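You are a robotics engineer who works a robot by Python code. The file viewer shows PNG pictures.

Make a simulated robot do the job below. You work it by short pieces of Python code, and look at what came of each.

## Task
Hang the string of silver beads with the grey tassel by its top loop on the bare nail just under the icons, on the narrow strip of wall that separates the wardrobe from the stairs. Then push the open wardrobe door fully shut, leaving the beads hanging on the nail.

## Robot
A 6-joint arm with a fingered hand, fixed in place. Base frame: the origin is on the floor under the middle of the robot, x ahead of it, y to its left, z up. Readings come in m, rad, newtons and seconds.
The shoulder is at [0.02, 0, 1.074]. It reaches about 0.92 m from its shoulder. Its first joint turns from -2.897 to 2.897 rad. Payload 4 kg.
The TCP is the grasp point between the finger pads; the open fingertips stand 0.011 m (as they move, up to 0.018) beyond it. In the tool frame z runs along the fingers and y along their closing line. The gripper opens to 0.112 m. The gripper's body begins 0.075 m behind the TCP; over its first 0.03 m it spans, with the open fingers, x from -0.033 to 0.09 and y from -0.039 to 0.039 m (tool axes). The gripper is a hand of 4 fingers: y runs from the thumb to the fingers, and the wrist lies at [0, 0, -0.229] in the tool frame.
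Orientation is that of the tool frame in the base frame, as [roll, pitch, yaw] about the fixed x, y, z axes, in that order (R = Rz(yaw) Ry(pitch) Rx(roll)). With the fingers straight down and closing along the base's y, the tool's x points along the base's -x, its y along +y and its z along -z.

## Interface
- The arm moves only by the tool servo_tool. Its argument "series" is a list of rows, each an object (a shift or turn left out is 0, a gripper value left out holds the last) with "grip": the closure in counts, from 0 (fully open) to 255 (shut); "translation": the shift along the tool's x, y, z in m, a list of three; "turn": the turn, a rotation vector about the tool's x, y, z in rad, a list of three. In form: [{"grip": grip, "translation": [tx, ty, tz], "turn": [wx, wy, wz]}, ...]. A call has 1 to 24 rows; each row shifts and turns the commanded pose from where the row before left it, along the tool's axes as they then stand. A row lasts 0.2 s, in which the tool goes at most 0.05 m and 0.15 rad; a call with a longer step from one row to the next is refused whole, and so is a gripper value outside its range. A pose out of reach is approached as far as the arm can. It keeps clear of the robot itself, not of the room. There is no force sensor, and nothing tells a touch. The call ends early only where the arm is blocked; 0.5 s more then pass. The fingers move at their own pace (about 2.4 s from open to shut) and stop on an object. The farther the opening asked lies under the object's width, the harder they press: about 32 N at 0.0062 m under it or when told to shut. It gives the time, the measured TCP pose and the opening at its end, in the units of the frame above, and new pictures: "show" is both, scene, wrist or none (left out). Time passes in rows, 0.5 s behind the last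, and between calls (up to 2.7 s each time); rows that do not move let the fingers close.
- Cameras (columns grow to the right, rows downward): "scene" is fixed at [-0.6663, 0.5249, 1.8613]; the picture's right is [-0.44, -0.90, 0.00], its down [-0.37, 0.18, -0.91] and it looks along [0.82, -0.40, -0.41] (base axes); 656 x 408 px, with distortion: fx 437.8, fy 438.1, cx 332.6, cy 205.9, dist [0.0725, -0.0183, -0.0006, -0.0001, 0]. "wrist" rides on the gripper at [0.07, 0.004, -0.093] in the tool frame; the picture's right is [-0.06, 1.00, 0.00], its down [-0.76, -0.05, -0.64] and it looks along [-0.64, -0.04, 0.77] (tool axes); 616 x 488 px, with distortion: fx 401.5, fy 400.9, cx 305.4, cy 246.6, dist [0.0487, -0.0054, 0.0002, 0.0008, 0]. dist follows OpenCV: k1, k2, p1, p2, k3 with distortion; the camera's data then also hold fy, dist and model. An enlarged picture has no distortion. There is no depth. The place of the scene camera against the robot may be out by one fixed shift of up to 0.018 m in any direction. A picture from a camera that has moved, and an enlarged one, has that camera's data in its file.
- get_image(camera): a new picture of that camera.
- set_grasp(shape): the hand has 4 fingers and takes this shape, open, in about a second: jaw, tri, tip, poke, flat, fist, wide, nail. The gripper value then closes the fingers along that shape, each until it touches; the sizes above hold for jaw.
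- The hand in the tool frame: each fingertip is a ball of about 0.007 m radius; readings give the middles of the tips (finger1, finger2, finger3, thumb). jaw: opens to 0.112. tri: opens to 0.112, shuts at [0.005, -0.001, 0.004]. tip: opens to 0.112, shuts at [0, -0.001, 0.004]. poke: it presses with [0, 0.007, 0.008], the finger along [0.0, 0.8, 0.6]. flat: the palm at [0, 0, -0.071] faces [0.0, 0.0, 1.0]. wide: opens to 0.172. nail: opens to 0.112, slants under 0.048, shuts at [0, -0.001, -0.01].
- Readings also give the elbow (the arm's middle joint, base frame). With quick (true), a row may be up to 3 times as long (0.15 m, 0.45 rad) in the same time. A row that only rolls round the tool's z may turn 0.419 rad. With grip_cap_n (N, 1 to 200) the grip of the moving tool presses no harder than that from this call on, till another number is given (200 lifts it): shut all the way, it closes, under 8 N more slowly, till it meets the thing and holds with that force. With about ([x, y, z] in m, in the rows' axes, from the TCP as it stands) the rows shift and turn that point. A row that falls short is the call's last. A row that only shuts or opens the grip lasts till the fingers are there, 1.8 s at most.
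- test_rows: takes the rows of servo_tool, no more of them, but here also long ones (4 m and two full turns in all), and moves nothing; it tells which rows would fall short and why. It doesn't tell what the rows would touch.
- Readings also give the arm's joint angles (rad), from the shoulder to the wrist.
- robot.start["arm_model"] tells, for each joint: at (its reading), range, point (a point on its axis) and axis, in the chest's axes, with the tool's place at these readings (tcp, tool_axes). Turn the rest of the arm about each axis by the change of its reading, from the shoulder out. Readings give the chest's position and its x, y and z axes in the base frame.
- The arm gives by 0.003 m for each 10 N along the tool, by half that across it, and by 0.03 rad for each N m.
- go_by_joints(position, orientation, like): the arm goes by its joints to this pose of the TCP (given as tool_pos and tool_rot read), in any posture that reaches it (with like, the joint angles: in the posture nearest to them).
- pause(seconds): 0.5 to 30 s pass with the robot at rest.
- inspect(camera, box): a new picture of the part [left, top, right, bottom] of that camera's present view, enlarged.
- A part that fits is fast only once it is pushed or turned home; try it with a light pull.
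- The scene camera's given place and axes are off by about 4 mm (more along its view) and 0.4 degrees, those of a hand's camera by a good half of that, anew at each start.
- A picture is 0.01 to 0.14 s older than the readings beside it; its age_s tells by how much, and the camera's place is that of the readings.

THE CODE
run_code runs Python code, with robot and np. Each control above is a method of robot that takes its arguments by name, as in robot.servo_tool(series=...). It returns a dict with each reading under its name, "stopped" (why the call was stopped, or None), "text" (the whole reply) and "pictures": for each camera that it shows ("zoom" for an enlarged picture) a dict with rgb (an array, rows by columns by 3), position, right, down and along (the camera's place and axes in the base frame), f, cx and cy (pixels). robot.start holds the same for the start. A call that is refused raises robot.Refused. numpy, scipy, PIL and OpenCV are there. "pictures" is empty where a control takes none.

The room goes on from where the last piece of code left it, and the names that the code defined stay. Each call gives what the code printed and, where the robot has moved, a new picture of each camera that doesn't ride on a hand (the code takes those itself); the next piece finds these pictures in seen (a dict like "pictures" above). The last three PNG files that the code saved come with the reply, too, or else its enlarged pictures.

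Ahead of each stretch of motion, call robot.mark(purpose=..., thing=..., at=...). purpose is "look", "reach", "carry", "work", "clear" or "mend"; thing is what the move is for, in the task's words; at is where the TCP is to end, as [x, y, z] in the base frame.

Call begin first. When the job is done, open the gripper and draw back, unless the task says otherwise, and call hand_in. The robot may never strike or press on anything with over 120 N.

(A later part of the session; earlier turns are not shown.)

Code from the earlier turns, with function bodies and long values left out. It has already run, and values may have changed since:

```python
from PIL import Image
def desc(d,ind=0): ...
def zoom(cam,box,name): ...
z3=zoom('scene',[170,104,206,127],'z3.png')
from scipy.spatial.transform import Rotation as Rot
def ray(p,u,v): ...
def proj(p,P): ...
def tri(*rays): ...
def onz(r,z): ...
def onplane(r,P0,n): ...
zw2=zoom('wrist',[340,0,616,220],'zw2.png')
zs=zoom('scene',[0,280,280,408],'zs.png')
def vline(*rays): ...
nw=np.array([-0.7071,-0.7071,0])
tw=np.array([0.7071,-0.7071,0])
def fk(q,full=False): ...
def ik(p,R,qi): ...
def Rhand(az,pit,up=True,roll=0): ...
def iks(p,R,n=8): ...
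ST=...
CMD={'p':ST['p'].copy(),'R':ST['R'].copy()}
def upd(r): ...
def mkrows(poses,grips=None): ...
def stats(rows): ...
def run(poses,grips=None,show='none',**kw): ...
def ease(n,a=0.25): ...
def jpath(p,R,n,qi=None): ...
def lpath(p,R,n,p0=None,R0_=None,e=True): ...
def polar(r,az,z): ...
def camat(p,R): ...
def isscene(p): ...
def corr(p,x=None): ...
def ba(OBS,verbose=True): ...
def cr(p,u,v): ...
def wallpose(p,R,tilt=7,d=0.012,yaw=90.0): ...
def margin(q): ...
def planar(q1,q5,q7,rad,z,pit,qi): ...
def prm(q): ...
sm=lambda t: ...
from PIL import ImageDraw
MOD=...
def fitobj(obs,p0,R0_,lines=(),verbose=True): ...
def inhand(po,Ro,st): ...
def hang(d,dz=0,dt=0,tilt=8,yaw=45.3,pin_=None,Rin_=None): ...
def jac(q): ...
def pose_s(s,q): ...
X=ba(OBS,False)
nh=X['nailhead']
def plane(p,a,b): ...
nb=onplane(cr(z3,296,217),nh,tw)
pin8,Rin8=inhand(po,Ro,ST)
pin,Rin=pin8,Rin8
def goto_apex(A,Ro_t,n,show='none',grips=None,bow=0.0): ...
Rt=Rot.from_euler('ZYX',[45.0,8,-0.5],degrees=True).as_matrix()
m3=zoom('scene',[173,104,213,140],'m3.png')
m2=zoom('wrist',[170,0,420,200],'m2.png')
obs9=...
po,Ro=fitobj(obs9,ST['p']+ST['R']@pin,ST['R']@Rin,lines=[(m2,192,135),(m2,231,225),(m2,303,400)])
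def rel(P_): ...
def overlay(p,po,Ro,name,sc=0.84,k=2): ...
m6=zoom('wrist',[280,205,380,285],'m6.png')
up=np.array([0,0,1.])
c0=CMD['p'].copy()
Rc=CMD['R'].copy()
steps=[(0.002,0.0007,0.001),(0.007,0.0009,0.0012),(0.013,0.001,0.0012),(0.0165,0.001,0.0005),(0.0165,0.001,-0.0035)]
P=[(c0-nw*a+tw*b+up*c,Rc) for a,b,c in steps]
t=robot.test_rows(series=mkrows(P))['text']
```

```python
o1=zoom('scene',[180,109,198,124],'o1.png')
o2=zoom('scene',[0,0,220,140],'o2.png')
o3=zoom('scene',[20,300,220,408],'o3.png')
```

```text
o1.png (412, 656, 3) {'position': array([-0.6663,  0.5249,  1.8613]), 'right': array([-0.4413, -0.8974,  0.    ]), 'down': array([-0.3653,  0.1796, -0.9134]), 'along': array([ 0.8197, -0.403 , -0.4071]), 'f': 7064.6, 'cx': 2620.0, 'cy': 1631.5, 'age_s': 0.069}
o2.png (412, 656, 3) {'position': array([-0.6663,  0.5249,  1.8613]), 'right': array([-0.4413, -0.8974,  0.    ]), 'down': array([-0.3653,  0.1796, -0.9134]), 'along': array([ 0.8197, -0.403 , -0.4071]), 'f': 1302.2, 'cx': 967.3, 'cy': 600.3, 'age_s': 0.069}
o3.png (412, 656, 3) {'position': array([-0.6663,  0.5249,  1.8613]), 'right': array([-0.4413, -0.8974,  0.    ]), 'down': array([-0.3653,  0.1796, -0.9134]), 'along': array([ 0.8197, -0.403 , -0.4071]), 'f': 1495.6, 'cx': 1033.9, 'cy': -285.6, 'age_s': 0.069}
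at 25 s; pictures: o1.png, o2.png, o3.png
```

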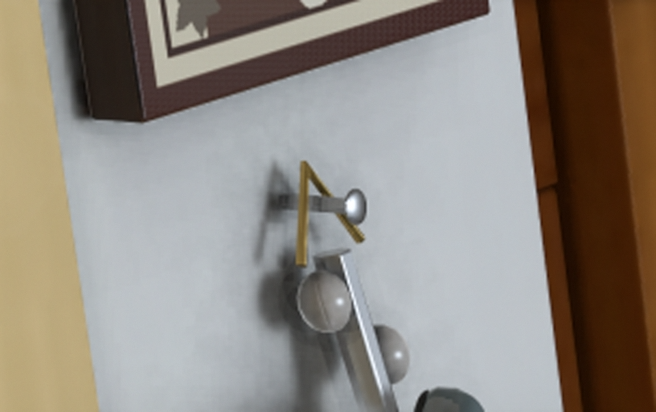

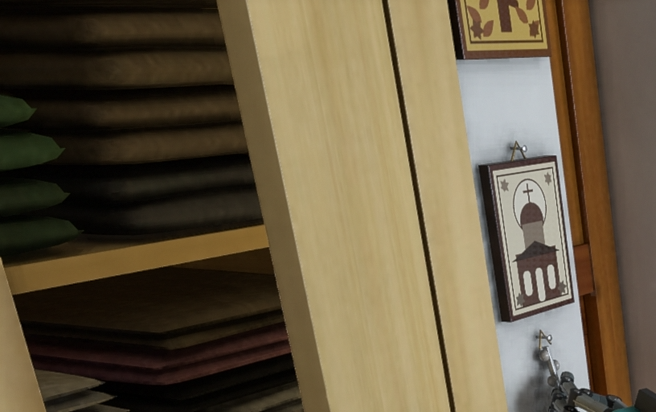

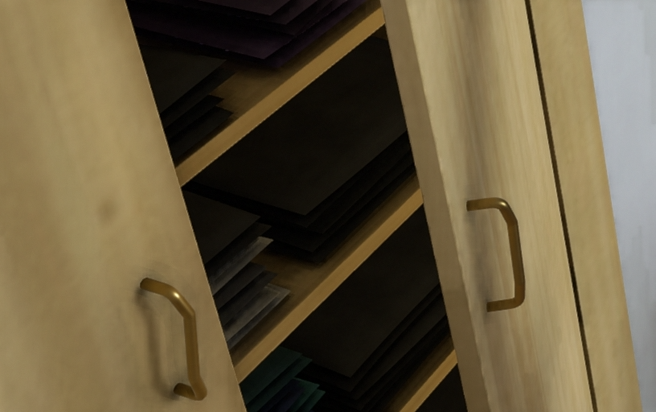

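```python
e2,res=vline(cr(zs,502,410),cr(zs,441,2),cr(z3,113,410),cr(z3,54,2),cr(zw2,190,168),cr(zw2,355,415));print('wardrobe edge',e2,res,'out of wall',(np.r_[e2,0]-nb)@nw)
e3,res=vline(cr(zs,467,410),cr(zs,402,2),cr(zw2,270,168),cr(zw2,382,292));print('hinge',e3,res,(np.r_[e3,0]-nb)@nw)
H=np.r_[e3,0]
for o in [(o3,125,0),(o3,246,410),(o2,0,256),(o2,48,410)]:
    Q=onplane(cr(*o),H,nw);print('left door edge',Q,'from hinge',(Q-H)@-tw)
Wd=np.mean([(onplane(cr(*o),H,nw)-H)@-tw for o in [(o3,125,0),(o3,246,410),(o2,48,410)]])
def oncircle(r,rad):
    o,d=r;a=d[:2]@d[:2];m=o[:2]-H[:2];b=2*m@d[:2];c=m@m-rad**2
    t=(-b-np.sqrt(b*b-4*a*c))/(2*a);return o+t*d
for o in [(o2,246,2),(o2,328,410),(o3,406,2),(o3,493,410)]:
    Q=oncircle(cr(*o),Wd);print('free edge outer',Q,np.degrees(np.arctan2(Q[1]-H[1],Q[0]-H[0])))
for o in [(o2,217,2),(o2,302,410)]:
    Q=oncircle(cr(*o),Wd);print('free edge inner',Q)
print('door bottom',onz(cr(zw2,252,142),0.06),onz(cr(zw2,305,0),0.06))
print('left handle',onplane(cr(o3,143,284),H,nw),onplane(cr(o3,178,389),H,nw))
print('right handle',oncircle(cr(o3,468,205),Wd-0.045),oncircle(cr(o3,488,306),Wd-0.045))
```

```text
wardrobe edge [0.6739 0.3759] [-0.0014 -0.0008  0.0009  0.0013 -0.001   0.001 ] out of wall 0.018833999855291213
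hinge [0.6187 0.432 ] [-0.0024  0.0024  0.0005 -0.0004] 0.018148158673614773
left door edge [0.3517 0.6991 1.2754] from hinge 0.37771434754945915
left door edge [0.3508 0.7    0.8969] from hinge 0.37898215917445877
left door edge [0.3523 0.6984 1.7221] from hinge 0.3768000778452478
left door edge [0.3532 0.6975 1.6221] from hinge 0.37549436771272404
free edge outer [0.2542 0.5295 1.8671] 165.02986480812208
free edge outer [0.2545 0.5309 1.626 ] 164.8049530539652
free edge outer [0.2544 0.5302 1.2826] 164.91366283071602
free edge outer [0.2539 0.5286 0.9097] 165.16842071915596
free edge inner [0.2585 0.5444 1.8671]
free edge inner [0.259  0.546  1.6268]
door bottom [0.6228 0.4422 0.06  ] [0.4542 0.4813 0.06  ]
left handle [0.319  0.7318 1.068 ] [0.3195 0.7313 0.9664]
right handle [0.2975 0.5175 1.0703] [0.2976 0.5176 0.9701]
at 25 s; pictures: none, as the robot has not moved
```

```python
c0=CMD['p'].copy();Rc=CMD['R'].copy()
robot.mark(purpose='clear',thing='string of silver beads',at=(c0+nw*0.06).round(3).tolist())
P=[(c0-up*0.002,Rc),(c0-up*0.0028,Rc),(c0-up*0.0028,Rc),(c0-up*0.0028,Rc)]
r=run(P,grips=[None,None,170,170])
ST11=dict(ST)
q3=zoom('scene',[171,104,207,134],'q3.png')
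q4=zoom('scene',[165,100,255,190],'q4.png')
r=robot.get_image(camera='wrist');W11=r['pictures']['wrist']
Image.fromarray(W11['rgb']).resize((1232,976),Image.LANCZOS).save('w11.png')
```

```text
stopped None t 27.3 p [0.7314 0.3084 1.4941] perr [-0.0006  0.0021  0.0022] rerr [-0.0022 -0.0007 -0.0016] 
q [-0.278  0.688  0.     0.803 -0.353 -0.297 -1.435] gap 0.037 tips [[0.0191, 0.0242, 0.0046], [0.0005, 0.025, 0.0034], [-0.0188, 0.0244, 0.0038], [-0.0002, -0.0269, 0.0026]]
q3.png (412, 656, 3) {'position': array([-0.6663,  0.5249,  1.8613]), 'right': array([-0.4413, -0.8974,  0.    ]), 'down': array([-0.3653,  0.1796, -0.9134]), 'along': array([ 0.8197, -0.403 , -0.4071]), 'f': 6044.6, 'cx': 2289.1, 'cy': 1392.1, 'age_s': 0.099}
q4.png (412, 656, 3) {'position': array([-0.6663,  0.5249,  1.8613]), 'right': array([-0.4413, -0.8974,  0.    ]), 'down': array([-0.3653,  0.1796, -0.9134]), 'along': array([ 0.8197, -0.403 , -0.4071]), 'f': 2014.9, 'cx': 886.9, 'cy': 483.8, 'age_s': 0.099}
at 27 s; pictures: scene, q3.png, q4.png, w11.png
```

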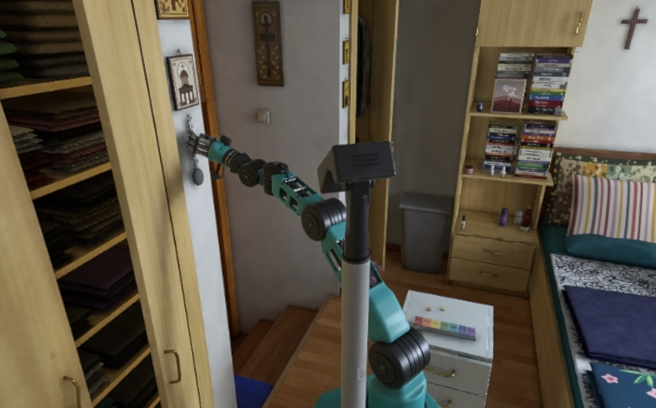

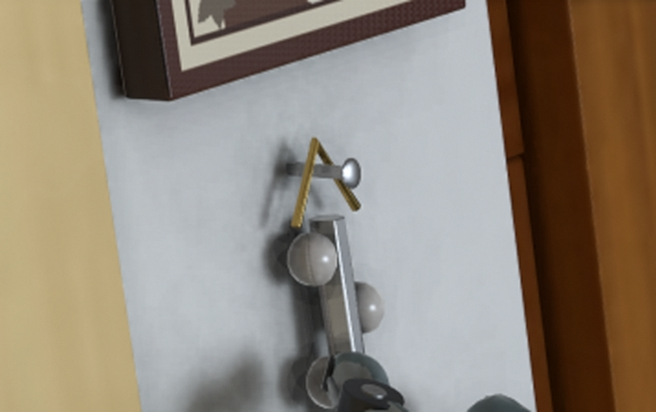

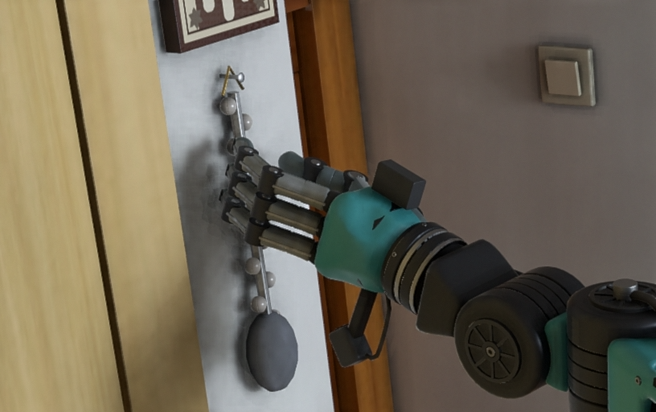

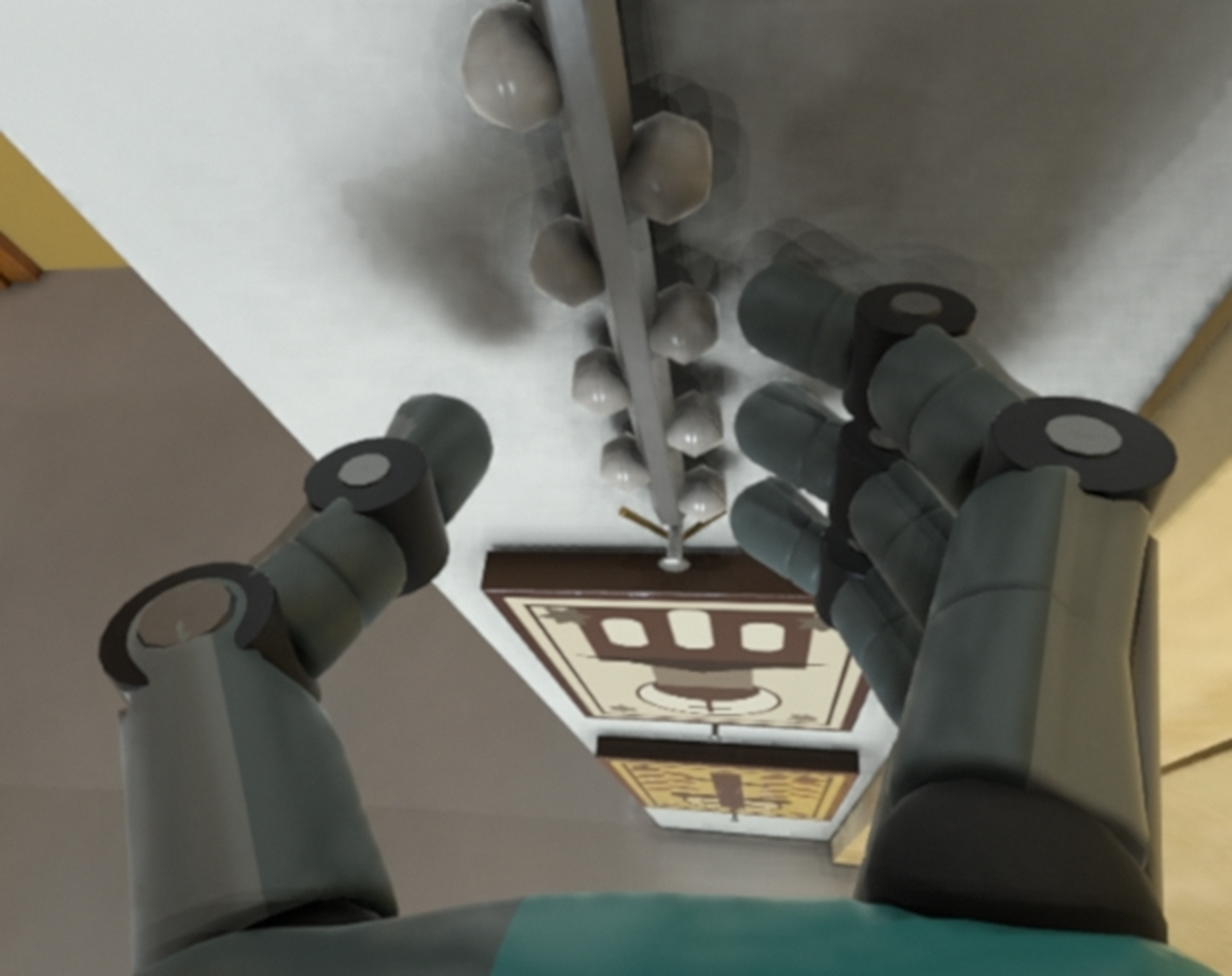

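```python
def doorpt(ang,rad=0.30,z=1.42):
    a=np.radians(ang);return np.array([H[0]+rad*np.cos(a),H[1]+rad*np.sin(a),z]),np.array([-np.sin(a),np.cos(a),0])
C,no=doorpt(165);print(C,no)
pd=C+no*0.04;Rd=Rhand(60,8,False)
c0=CMD['p'].copy();Rc=CMD['R'].copy()
ctrl=[c0,c0+nw*0.20,pd+no*0.10+np.array([0.04,0,0]),pd]
bez=lambda t:(1-t)**3*ctrl[0]+3*t*(1-t)**2*ctrl[1]+3*t*t*(1-t)*ctrl[2]+t**3*ctrl[3]
tt=np.linspace(0,1,201);BP=np.array([bez(t) for t in tt]);L=np.r_[0,np.cumsum(np.linalg.norm(np.diff(BP,axis=0),axis=1))]
w=Rot.from_matrix(Rc.T@Rd).as_rotvec();P=[];q=ST['q'].copy();gr=[]
for s in ease(17,0.3):
    p=bez(np.interp(s*L[-1],L,tt));R=Rc@Rot.from_rotvec(w*sm((s-0.08)/0.92)).as_matrix();P.append((p,R))
    q,e=ik(p,R,q);gr.append(170 if s*L[-1]<0.07 else 245)
    print(p,'wall',round((p-nb)@nw,3),'side',round((p-nb)@tw,3),'door',round((p-C)@no,3),q.round(2),round(e,4),gr[-1])
rows=mkrows(P,gr);print(stats(rows));t=robot.test_rows(series=rows)['text'];print(t)
```

```text
[0.329  0.5096 1.42  ] [-0.2588 -0.9659  0.    ]
[0.7289 0.3033 1.4919] wall 0.031 side 0.004 door 0.096 [-0.27  0.67  0.    0.84 -0.36 -0.31 -1.44] 0.0 170
[0.7192 0.2948 1.4917] wall 0.044 side 0.003 door 0.107 [-0.26  0.63  0.    0.93 -0.38 -0.35 -1.46] 0.0 170
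[0.7018 0.2823 1.491 ] wall 0.065 side -0.0 door 0.123 [-0.24  0.55  0.    1.06 -0.41 -0.41 -1.48] 0.0 170
[0.675  0.2691 1.4889] wall 0.094 side -0.01 door 0.143 [-0.22  0.46  0.    1.23 -0.45 -0.48 -1.52] 0.0 170
[0.6378 0.2601 1.4847] wall 0.126 side -0.03 door 0.161 [-0.2   0.36  0.    1.41 -0.5  -0.53 -1.57] 0.0 245
[0.5947 0.2598 1.4783] wall 0.157 side -0.06 door 0.173 [-0.19  0.26  0.    1.57 -0.57 -0.57 -1.63] 0.0 245
[0.5524 0.2679 1.471 ] wall 0.181 side -0.096 door 0.176 [-0.2   0.17  0.    1.7  -0.62 -0.57 -1.68] 0.0 245
[0.5119 0.2824 1.4631] wall 0.199 side -0.135 door 0.172 [-0.22  0.1   0.    1.81 -0.66 -0.57 -1.73] 0.0 245
[0.4736 0.3017 1.4551] wall 0.213 side -0.175 door 0.163 [-0.27  0.04  0.    1.89 -0.67 -0.55 -1.75] 0.0 245
[0.4374 0.3248 1.4471] wall 0.222 side -0.217 door 0.15 [-0.34 -0.01  0.    1.95 -0.65 -0.53 -1.77] 0.0 245
[0.4036 0.3514 1.4393] wall 0.227 side -0.26 door 0.134 [-0.44 -0.05  0.    1.99 -0.58 -0.51 -1.76] 0.0 245
[0.3725 0.3811 1.432 ] wall 0.228 side -0.303 door 0.113 [-0.57 -0.07  0.    2.01 -0.48 -0.5  -1.73] 0.0 245
[0.348  0.4103 1.4262] wall 0.225 side -0.341 door 0.091 [-0.71 -0.07  0.    2.01 -0.36 -0.5  -1.7 ] 0.0 245
[0.3319 0.4352 1.4225] wall 0.219 side -0.37 door 0.071 [-0.82 -0.05  0.    1.99 -0.25 -0.51 -1.66] 0.0 245
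[0.3229 0.4545 1.4206] wall 0.211 side -0.39 door 0.055 [-0.9  -0.03  0.    1.97 -0.17 -0.51 -1.63] 0.0 245
[0.3194 0.4668 1.42  ] wall 0.205 side -0.401 door 0.044 [-0.94 -0.01  0.    1.95 -0.12 -0.51 -1.62] 0.0 245
[0.3186 0.471  1.42  ] wall 0.203 side -0.405 door 0.04 [-0.95  0.    0.    1.94 -0.11 -0.51 -1.61] 0.0 245
(17, np.float64(0.043690949790338586), np.float64(0.06201517478090895))
every row is in reach
fingertips at the last pose, as now bent (base frame): [[0.298, 0.49, 1.403], [0.297, 0.488, 1.422], [0.296, 0.485, 1.441], [0.341, 0.461, 1.422]]
at 27 s; pictures: scene
```

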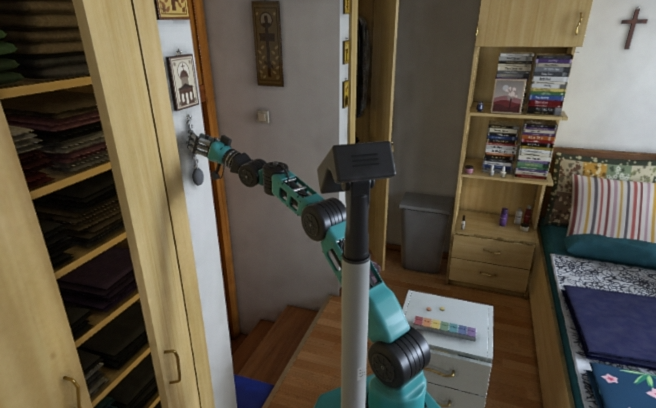

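```python
robot.mark(purpose='reach',thing='open wardrobe door',at=pd.round(3).tolist())
r=run(P,grips=gr,show='both')
W12=r['pictures']['wrist'];ST12=dict(ST)
Image.fromarray(W12['rgb']).resize((1232,976),Image.LANCZOS).save('w12.png')
s3=zoom('scene',[150,95,240,195],'s3.png')
s4=zoom('scene',[60,110,260,250],'s4.png')
```

```text
stopped None t 31.0 p [0.3154 0.4722 1.4214] perr [-0.0032  0.0012  0.0014] rerr [ 0.004  -0.0035 -0.0033] 
q [-0.969 -0.002  0.     1.943 -0.087 -0.513 -1.604] gap 0.0039 tips [[0.0183, 0.0091, 0.0048], [-0.0006, 0.0089, 0.0054], [-0.0187, 0.0098, 0.0047], [0.0004, -0.0101, 0.0029]]
s3.png (412, 656, 3) {'position': array([-0.6663,  0.5249,  1.8613]), 'right': array([-0.4413, -0.8974,  0.    ]), 'down': array([-0.3653,  0.1796, -0.9134]), 'along': array([ 0.8197, -0.403 , -0.4071]), 'f': 1815.8, 'cx': 892.6, 'cy': 455.8, 'age_s': 0.061}
s4.png (412, 656, 3) {'position': array([-0.6663,  0.5249,  1.8613]), 'right': array([-0.4413, -0.8974,  0.    ]), 'down': array([-0.3653,  0.1796, -0.9134]), 'along': array([ 0.8197, -0.403 , -0.4071]), 'f': 1294.0, 'cx': 827.8, 'cy': 281.4, 'age_s': 0.061}
at 31 s; pictures: scene, w12.png, s3.png, s4.png
```

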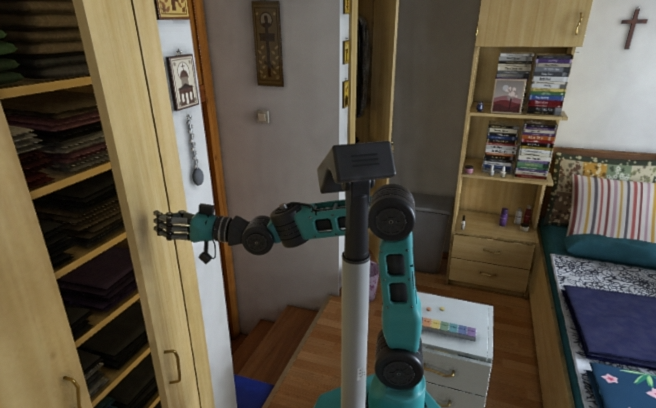

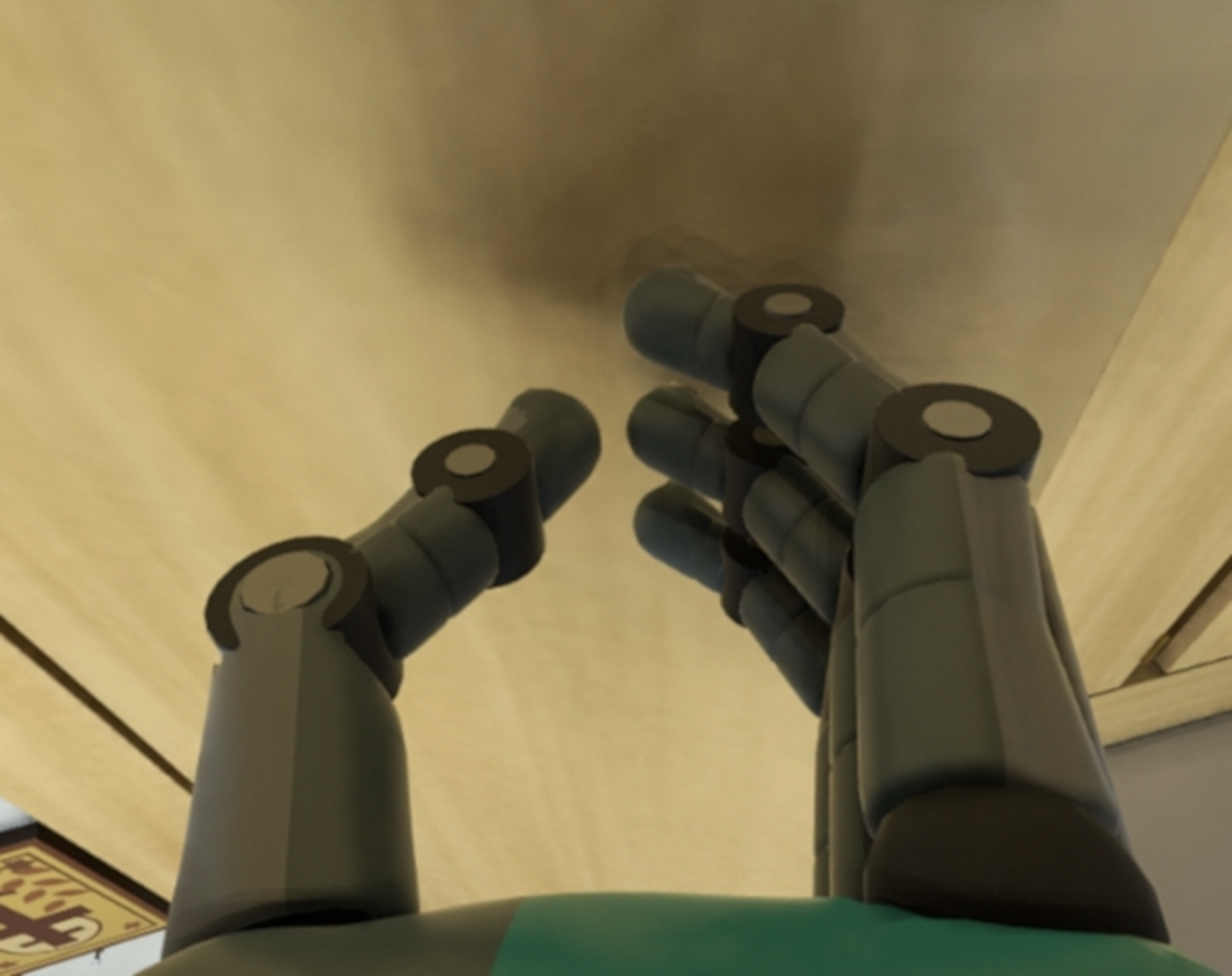

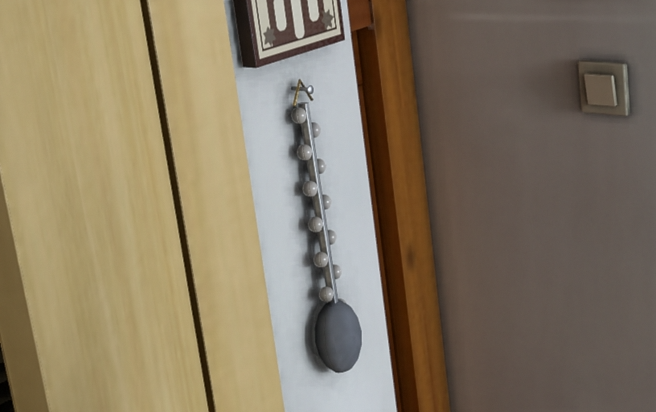

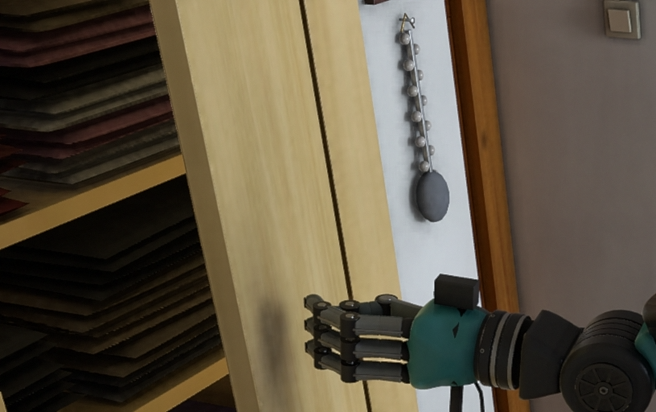

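```python
hf=lambda u,v:((u+.5)/2-.5,(v+.5)/2-.5)
fe,res=vline(cr(o2,246,2),cr(o2,328,410),cr(o3,406,2),cr(o3,493,410),cr(W12,*hf(1230,132)),cr(W12,*hf(1042,495)));print('free edge',fe,res)
hg,res=vline(cr(zs,467,410),cr(zs,402,2),cr(o2,385,2),cr(o2,450,410),cr(W12,*hf(2,623)),cr(W12,*hf(190,785)));print('hinge',hg,res,(np.r_[hg,0]-nb)@nw)
print('width',np.linalg.norm(fe-hg),'angle',np.degrees(np.arctan2(*(fe-hg)[::-1])))
off=ST['p']-CMD['p']
def pushpose(ang,az,gap=0.0):
    C,no=doorpt(ang);R=Rhand(az,8,False)
    ext=max(((R@t)@-no) for t in ST['tips'])+0.0072
    return C+no*(ext+gap),R
q=ST['q'].copy()
for a in (165,155,145,136.5,135):
    p,R=pushpose(a,60-(165-a)/3);q,e=ik(p,R,q);print(a,p,q.round(2),e.round(4))
```

```text
free edge [0.2568 0.5298] [ 0.0003 -0.0011 -0.0004  0.0012 -0.      0.    ]
hinge [0.6037 0.4325] [-0.0028  0.0019  0.0019 -0.001   0.0002 -0.0001] 0.028378577746856395
width 0.3602777774197922 angle 164.33354232324095
165 [0.3247 0.4936 1.42  ] [-0.98  0.06  0.    1.88 -0.07 -0.5  -1.6 ] 0.0
155 [0.3402 0.5445 1.42  ] [-1.09  0.19  0.    1.71  0.11 -0.46 -1.54] 0.0
145 [0.3645 0.592  1.42  ] [-1.14  0.33  0.    1.5   0.22 -0.39 -1.51] 0.0
136.5 [0.3916 0.6285 1.42  ] [-1.15  0.46  0.    1.29  0.28 -0.31 -1.52] 0.0
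135 [0.3969 0.6345 1.42  ] [-1.15  0.49  0.    1.25  0.29 -0.3  -1.52] 0.0
at 31 s; pictures: none, as the robot has not moved
```

```python
Roff=ST['R']@CMD['R'].T
way=[(ST['p'].copy(),ST['R'].copy())]+[pushpose(a,60-(165-a)/3) for a in np.linspace(165,136.8,30)]
WP=np.array([w_[0] for w_ in way]);L=np.r_[0,np.cumsum(np.linalg.norm(np.diff(WP,axis=0),axis=1))]
from scipy.spatial.transform import Slerp
sl=Slerp(L,Rot.from_matrix([w_[1] for w_ in way]))
P=[(np.array([np.interp(s,L,WP[:,i]) for i in range(3)])-off,Roff.T@sl(min(s,L[-1])).as_matrix()) for s in ease(20,0.3)*L[-1]]
rows=mkrows(P);print(stats(rows));t=robot.test_rows(series=rows)['text'];assert 'every row' in t,t
robot.mark(purpose='work',thing='open wardrobe door',at=pushpose(135,50)[0].round(3).tolist())
r=run(P,show='both')
W13=r['pictures']['wrist'];ST13=dict(ST)
Image.fromarray(W13['rgb']).resize((1232,976),Image.LANCZOS).save('w13.png')
t3=zoom('scene',[0,140,180,260],'t3.png')
t4=zoom('scene',[20,300,220,408],'t4.png')
```

```text
(20, np.float64(0.012422933764260248), np.float64(0.013564663762469105))
stopped None t 35.4 p [0.3911 0.6278 1.4203] perr [-0.0027  0.0017  0.0017] rerr [ 0.0001 -0.0022  0.0055] 
q [-1.141  0.457  0.     1.293  0.26  -0.309 -1.525] gap 0.0032 tips [[0.0183, 0.0091, 0.0048], [-0.0006, 0.0089, 0.0054], [-0.0187, 0.0098, 0.0047], [0.0004, -0.0101, 0.0029]]
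t3.png (412, 656, 3) {'position': array([-0.6663,  0.5249,  1.8613]), 'right': array([-0.4413, -0.8974,  0.    ]), 'down': array([-0.3653,  0.1796, -0.9134]), 'along': array([ 0.8197, -0.403 , -0.4071]), 'f': 1518.3, 'cx': 1127.7, 'cy': 225.7, 'age_s': 0.055}
t4.png (412, 656, 3) {'position': array([-0.6663,  0.5249,  1.8613]), 'right': array([-0.4413, -0.8974,  0.    ]), 'down': array([-0.3653,  0.1796, -0.9134]), 'along': array([ 0.8197, -0.403 , -0.4071]), 'f': 1495.6, 'cx': 1033.9, 'cy': -285.6, 'age_s': 0.055}
at 35 s; pictures: scene, w13.png, t3.png, t4.png
```

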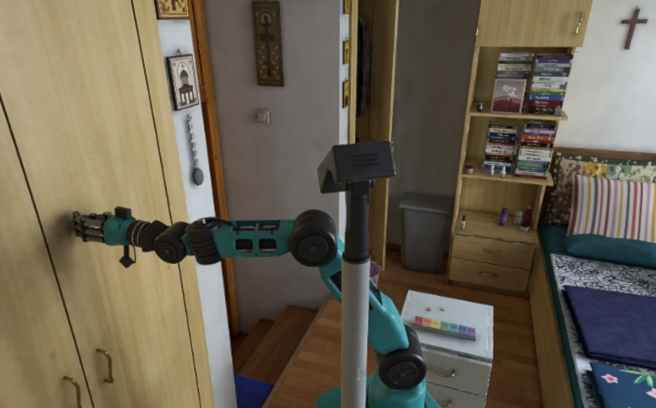

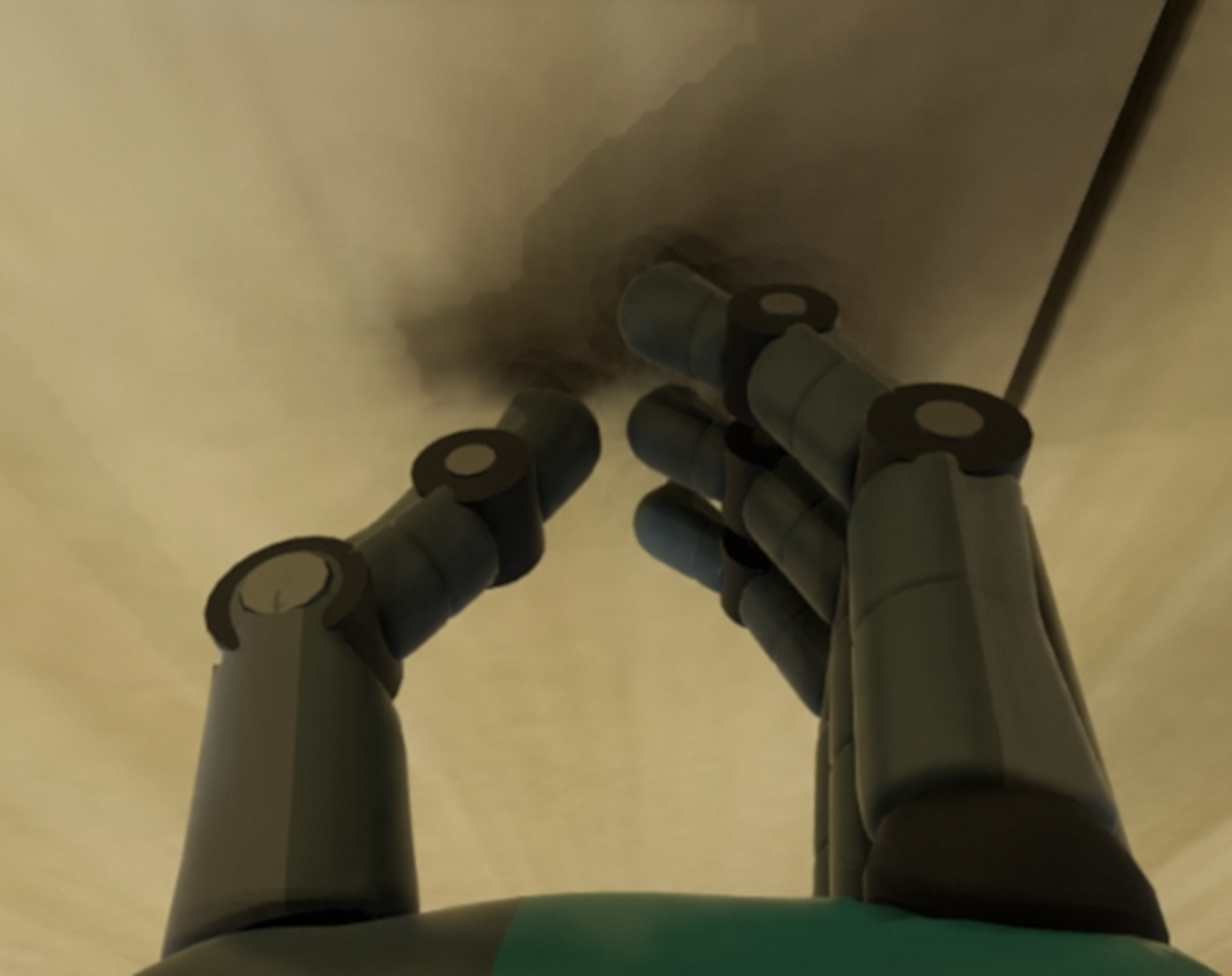

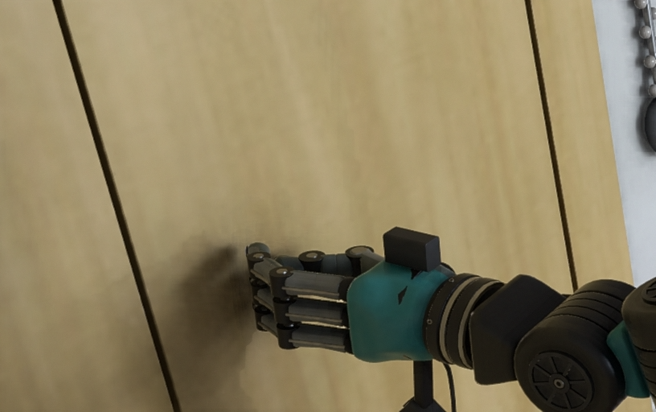

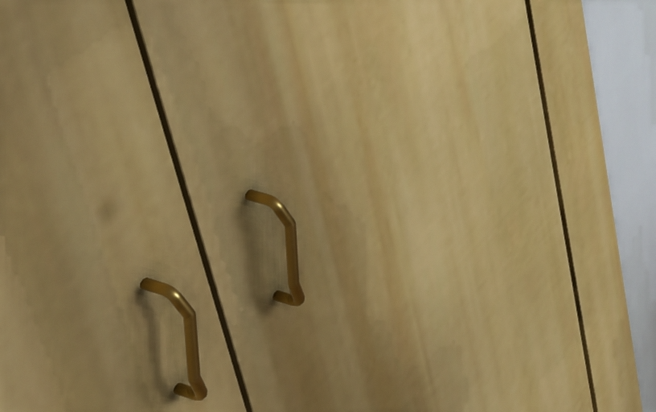

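```python
u1=zoom('scene',[52,340,132,392],'u1.png')
u2=zoom('scene',[25,215,85,255],'u2.png')
u3=zoom('wrist',[500,0,616,110],'u3.png')
```

```text
u1.png (412, 656, 3) {'position': array([-0.6663,  0.5249,  1.8613]), 'right': array([-0.4413, -0.8974,  0.    ]), 'down': array([-0.3653,  0.1796, -0.9134]), 'along': array([ 0.8197, -0.403 , -0.4071]), 'f': 3499.5, 'cx': 2199.3, 'cy': -1040.6, 'age_s': 0.055}
u2.png (412, 656, 3) {'position': array([-0.6663,  0.5249,  1.8613]), 'right': array([-0.4413, -0.8974,  0.    ]), 'down': array([-0.3653,  0.1796, -0.9134]), 'along': array([ 0.8197, -0.403 , -0.4071]), 'f': 4594.9, 'cx': 3166.9, 'cy': -93.8, 'age_s': 0.055}
u3.png (488, 616, 3) {'position': array([0.3356, 0.5653, 1.3378]), 'right': array([-0.7825,  0.6196,  0.0632]), 'down': array([-0.4262, -0.6068,  0.6709]), 'along': array([0.4541, 0.498 , 0.7388]), 'f': 1816.3, 'cx': -779.5, 'cy': 1087.8, 'age_s': 0.039}
at 35 s; pictures: u1.png, u2.png, u3.png
```

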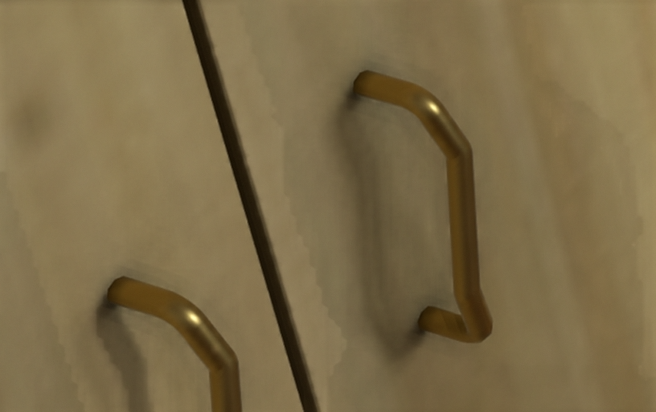

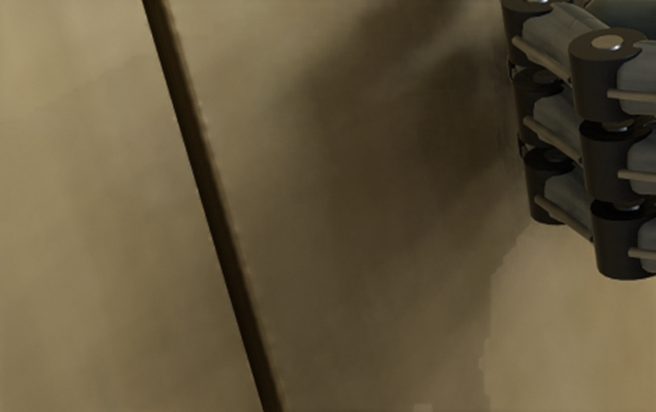

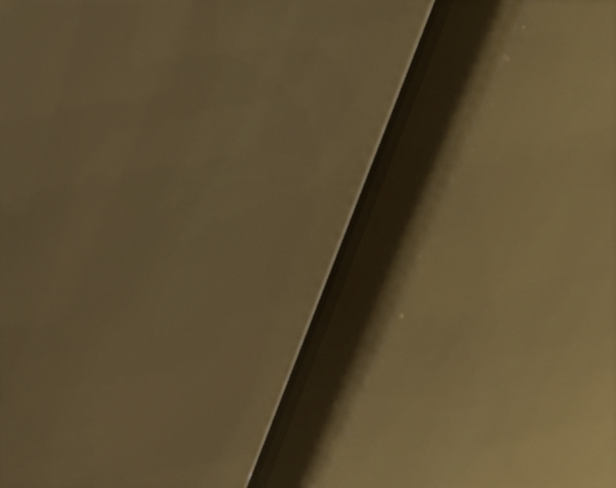

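```python
er,res=vline(cr(u2,167,0),cr(u2,285,410),cr(u3,433,0),cr(u3,246,487));print('right door edge',er,(np.r_[er,0]-H)@nw,(np.r_[er,0]-H)@-tw,res)
el,res=vline(cr(u2,142,0),cr(u2,262,410),cr(u3,507,0),cr(u3,305,487));print('left door edge',el,(np.r_[el,0]-H)@nw,(np.r_[el,0]-H)@-tw,res)
Lh=onplane(cr(u1,117,291),np.r_[el,0],nw);Rh=onz(cr(u1,362,83),Lh[2]);print(Lh,Rh,'handle step',(Rh-Lh)@nw,'from seam',(Lh-np.r_[el,0])@tw,(Rh-np.r_[er,0])@tw)
print('tips out of door plane',[round((ST['p']+ST['R']@t-np.r_[er,0])@nw-0.0072,4) for t in ST['tips']])
```

```text
right door edge [0.3546 0.6954] 0.0005157602527577689 0.37306993707880975 [ 0.0003 -0.0003  0.     -0.    ]
left door edge [0.3515 0.699 ] 0.00020279565739485058 0.377738130626799 [ 0.0002 -0.0002 -0.      0.    ]
[0.3192 0.7312 1.0679] [0.3853 0.6645 1.0679] handle step 0.0005136907337980926 from seam -0.04561029188344533 0.0435811277789122
tips out of door plane [np.float64(0.0086), np.float64(0.0105), np.float64(0.0137), np.float64(0.0108)]
at 35 s; pictures: none, as the robot has not moved
```

```python
pe=CMD['p']+nw*0.10+np.array([0.0,-0.05,-0.0])
P=lpath(pe,CMD['R'],11)
gr=[None,None]+[0]*9
t=robot.test_rows(series=mkrows(P,gr))['text'];assert 'every row' in t,t
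robot.mark(purpose='clear',thing='wardrobe door',at=pe.round(3).tolist())
r=run(P,grips=gr,show='both')
v1=zoom('scene',[150,95,240,195],'v1.png')
v2=zoom('scene',[52,340,132,392],'v2.png')
v3=zoom('scene',[395,280,505,350],'v3.png')
v4=robot.inspect(camera='scene',box=[171,104,207,134])['pictures']['zoom']
Image.fromarray(np.hstack([v1['rgb'],v4['rgb']])).save('v1.png')
print('pills then/now',proj(corr(v3),X['orange']),proj(corr(v3),X['yellow']),proj(corr(v3),X['SUN']))
```

```text
stopped None t 37.9 p [0.3211 0.5076 1.4201] perr [-0.002   0.0023  0.0015] rerr [-0.0002 -0.0025  0.0075] 
q [-1.192  0.094  0.     1.831  0.333 -0.473 -1.457] gap 0.1111 tips [[0.0188, 0.0629, 0.0048], [-0.0002, 0.0626, 0.0042], [-0.0192, 0.0617, 0.0046], [-0.0008, -0.0645, 0.0024]]
v1.png (412, 656, 3) {'position': array([-0.6663,  0.5249,  1.8613]), 'right': array([-0.4413, -0.8974,  0.    ]), 'down': array([-0.3653,  0.1796, -0.9134]), 'along': array([ 0.8197, -0.403 , -0.4071]), 'f': 1815.8, 'cx': 892.6, 'cy': 455.8, 'age_s': 0.085}
v2.png (412, 656, 3) {'position': array([-0.6663,  0.5249,  1.8613]), 'right': array([-0.4413, -0.8974,  0.    ]), 'down': array([-0.3653,  0.1796, -0.9134]), 'along': array([ 0.8197, -0.403 , -0.4071]), 'f': 3499.5, 'cx': 2199.3, 'cy': -1040.6, 'age_s': 0.085}
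v3.png (412, 656, 3) {'position': array([-0.6663,  0.5249,  1.8613]), 'right': array([-0.4413, -0.8974,  0.    ]), 'down': array([-0.3653,  0.1796, -0.9134]), 'along': array([ 0.8197, -0.403 , -0.4071]), 'f': 2586.6, 'cx': -358.0, 'cy': -432.4, 'age_s': 0.085}
pills then/now [205.8116 170.1416] [284.5375 168.0137] [452.8821 297.5641]
at 38 s; pictures: scene, v2.png, v3.png, v1.png
```

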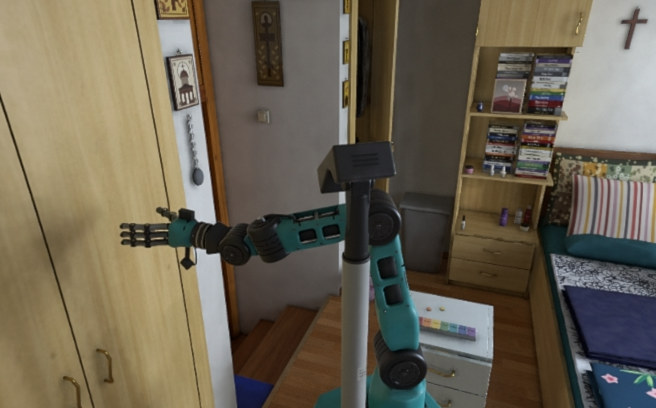

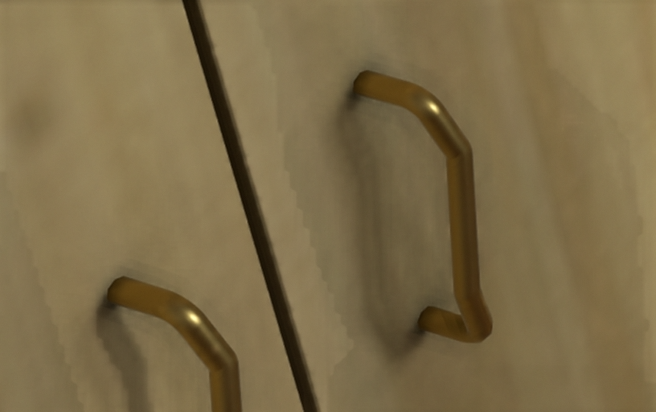

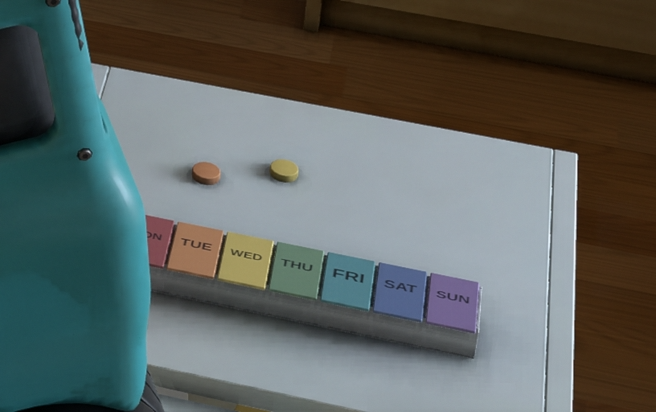

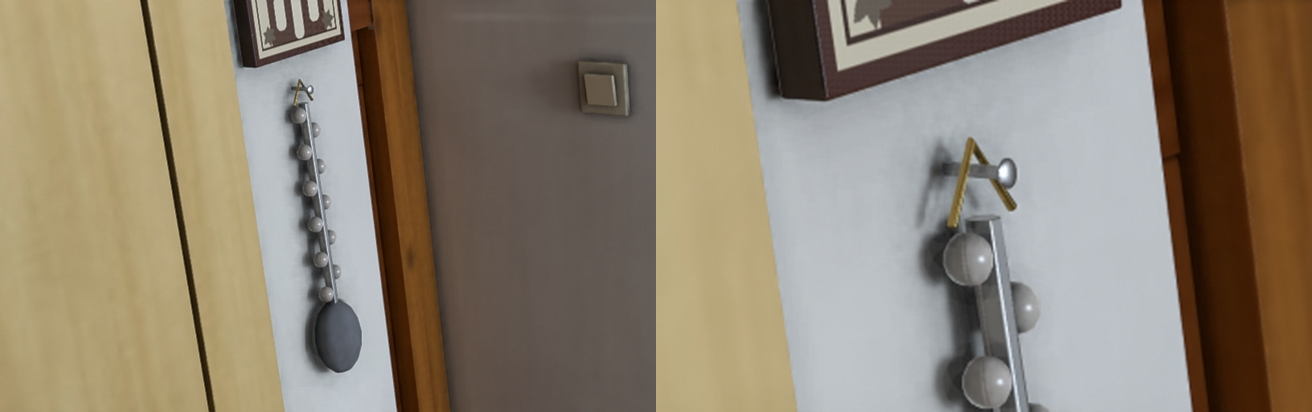

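Request:
hand_in()

```text
Handed in.
```

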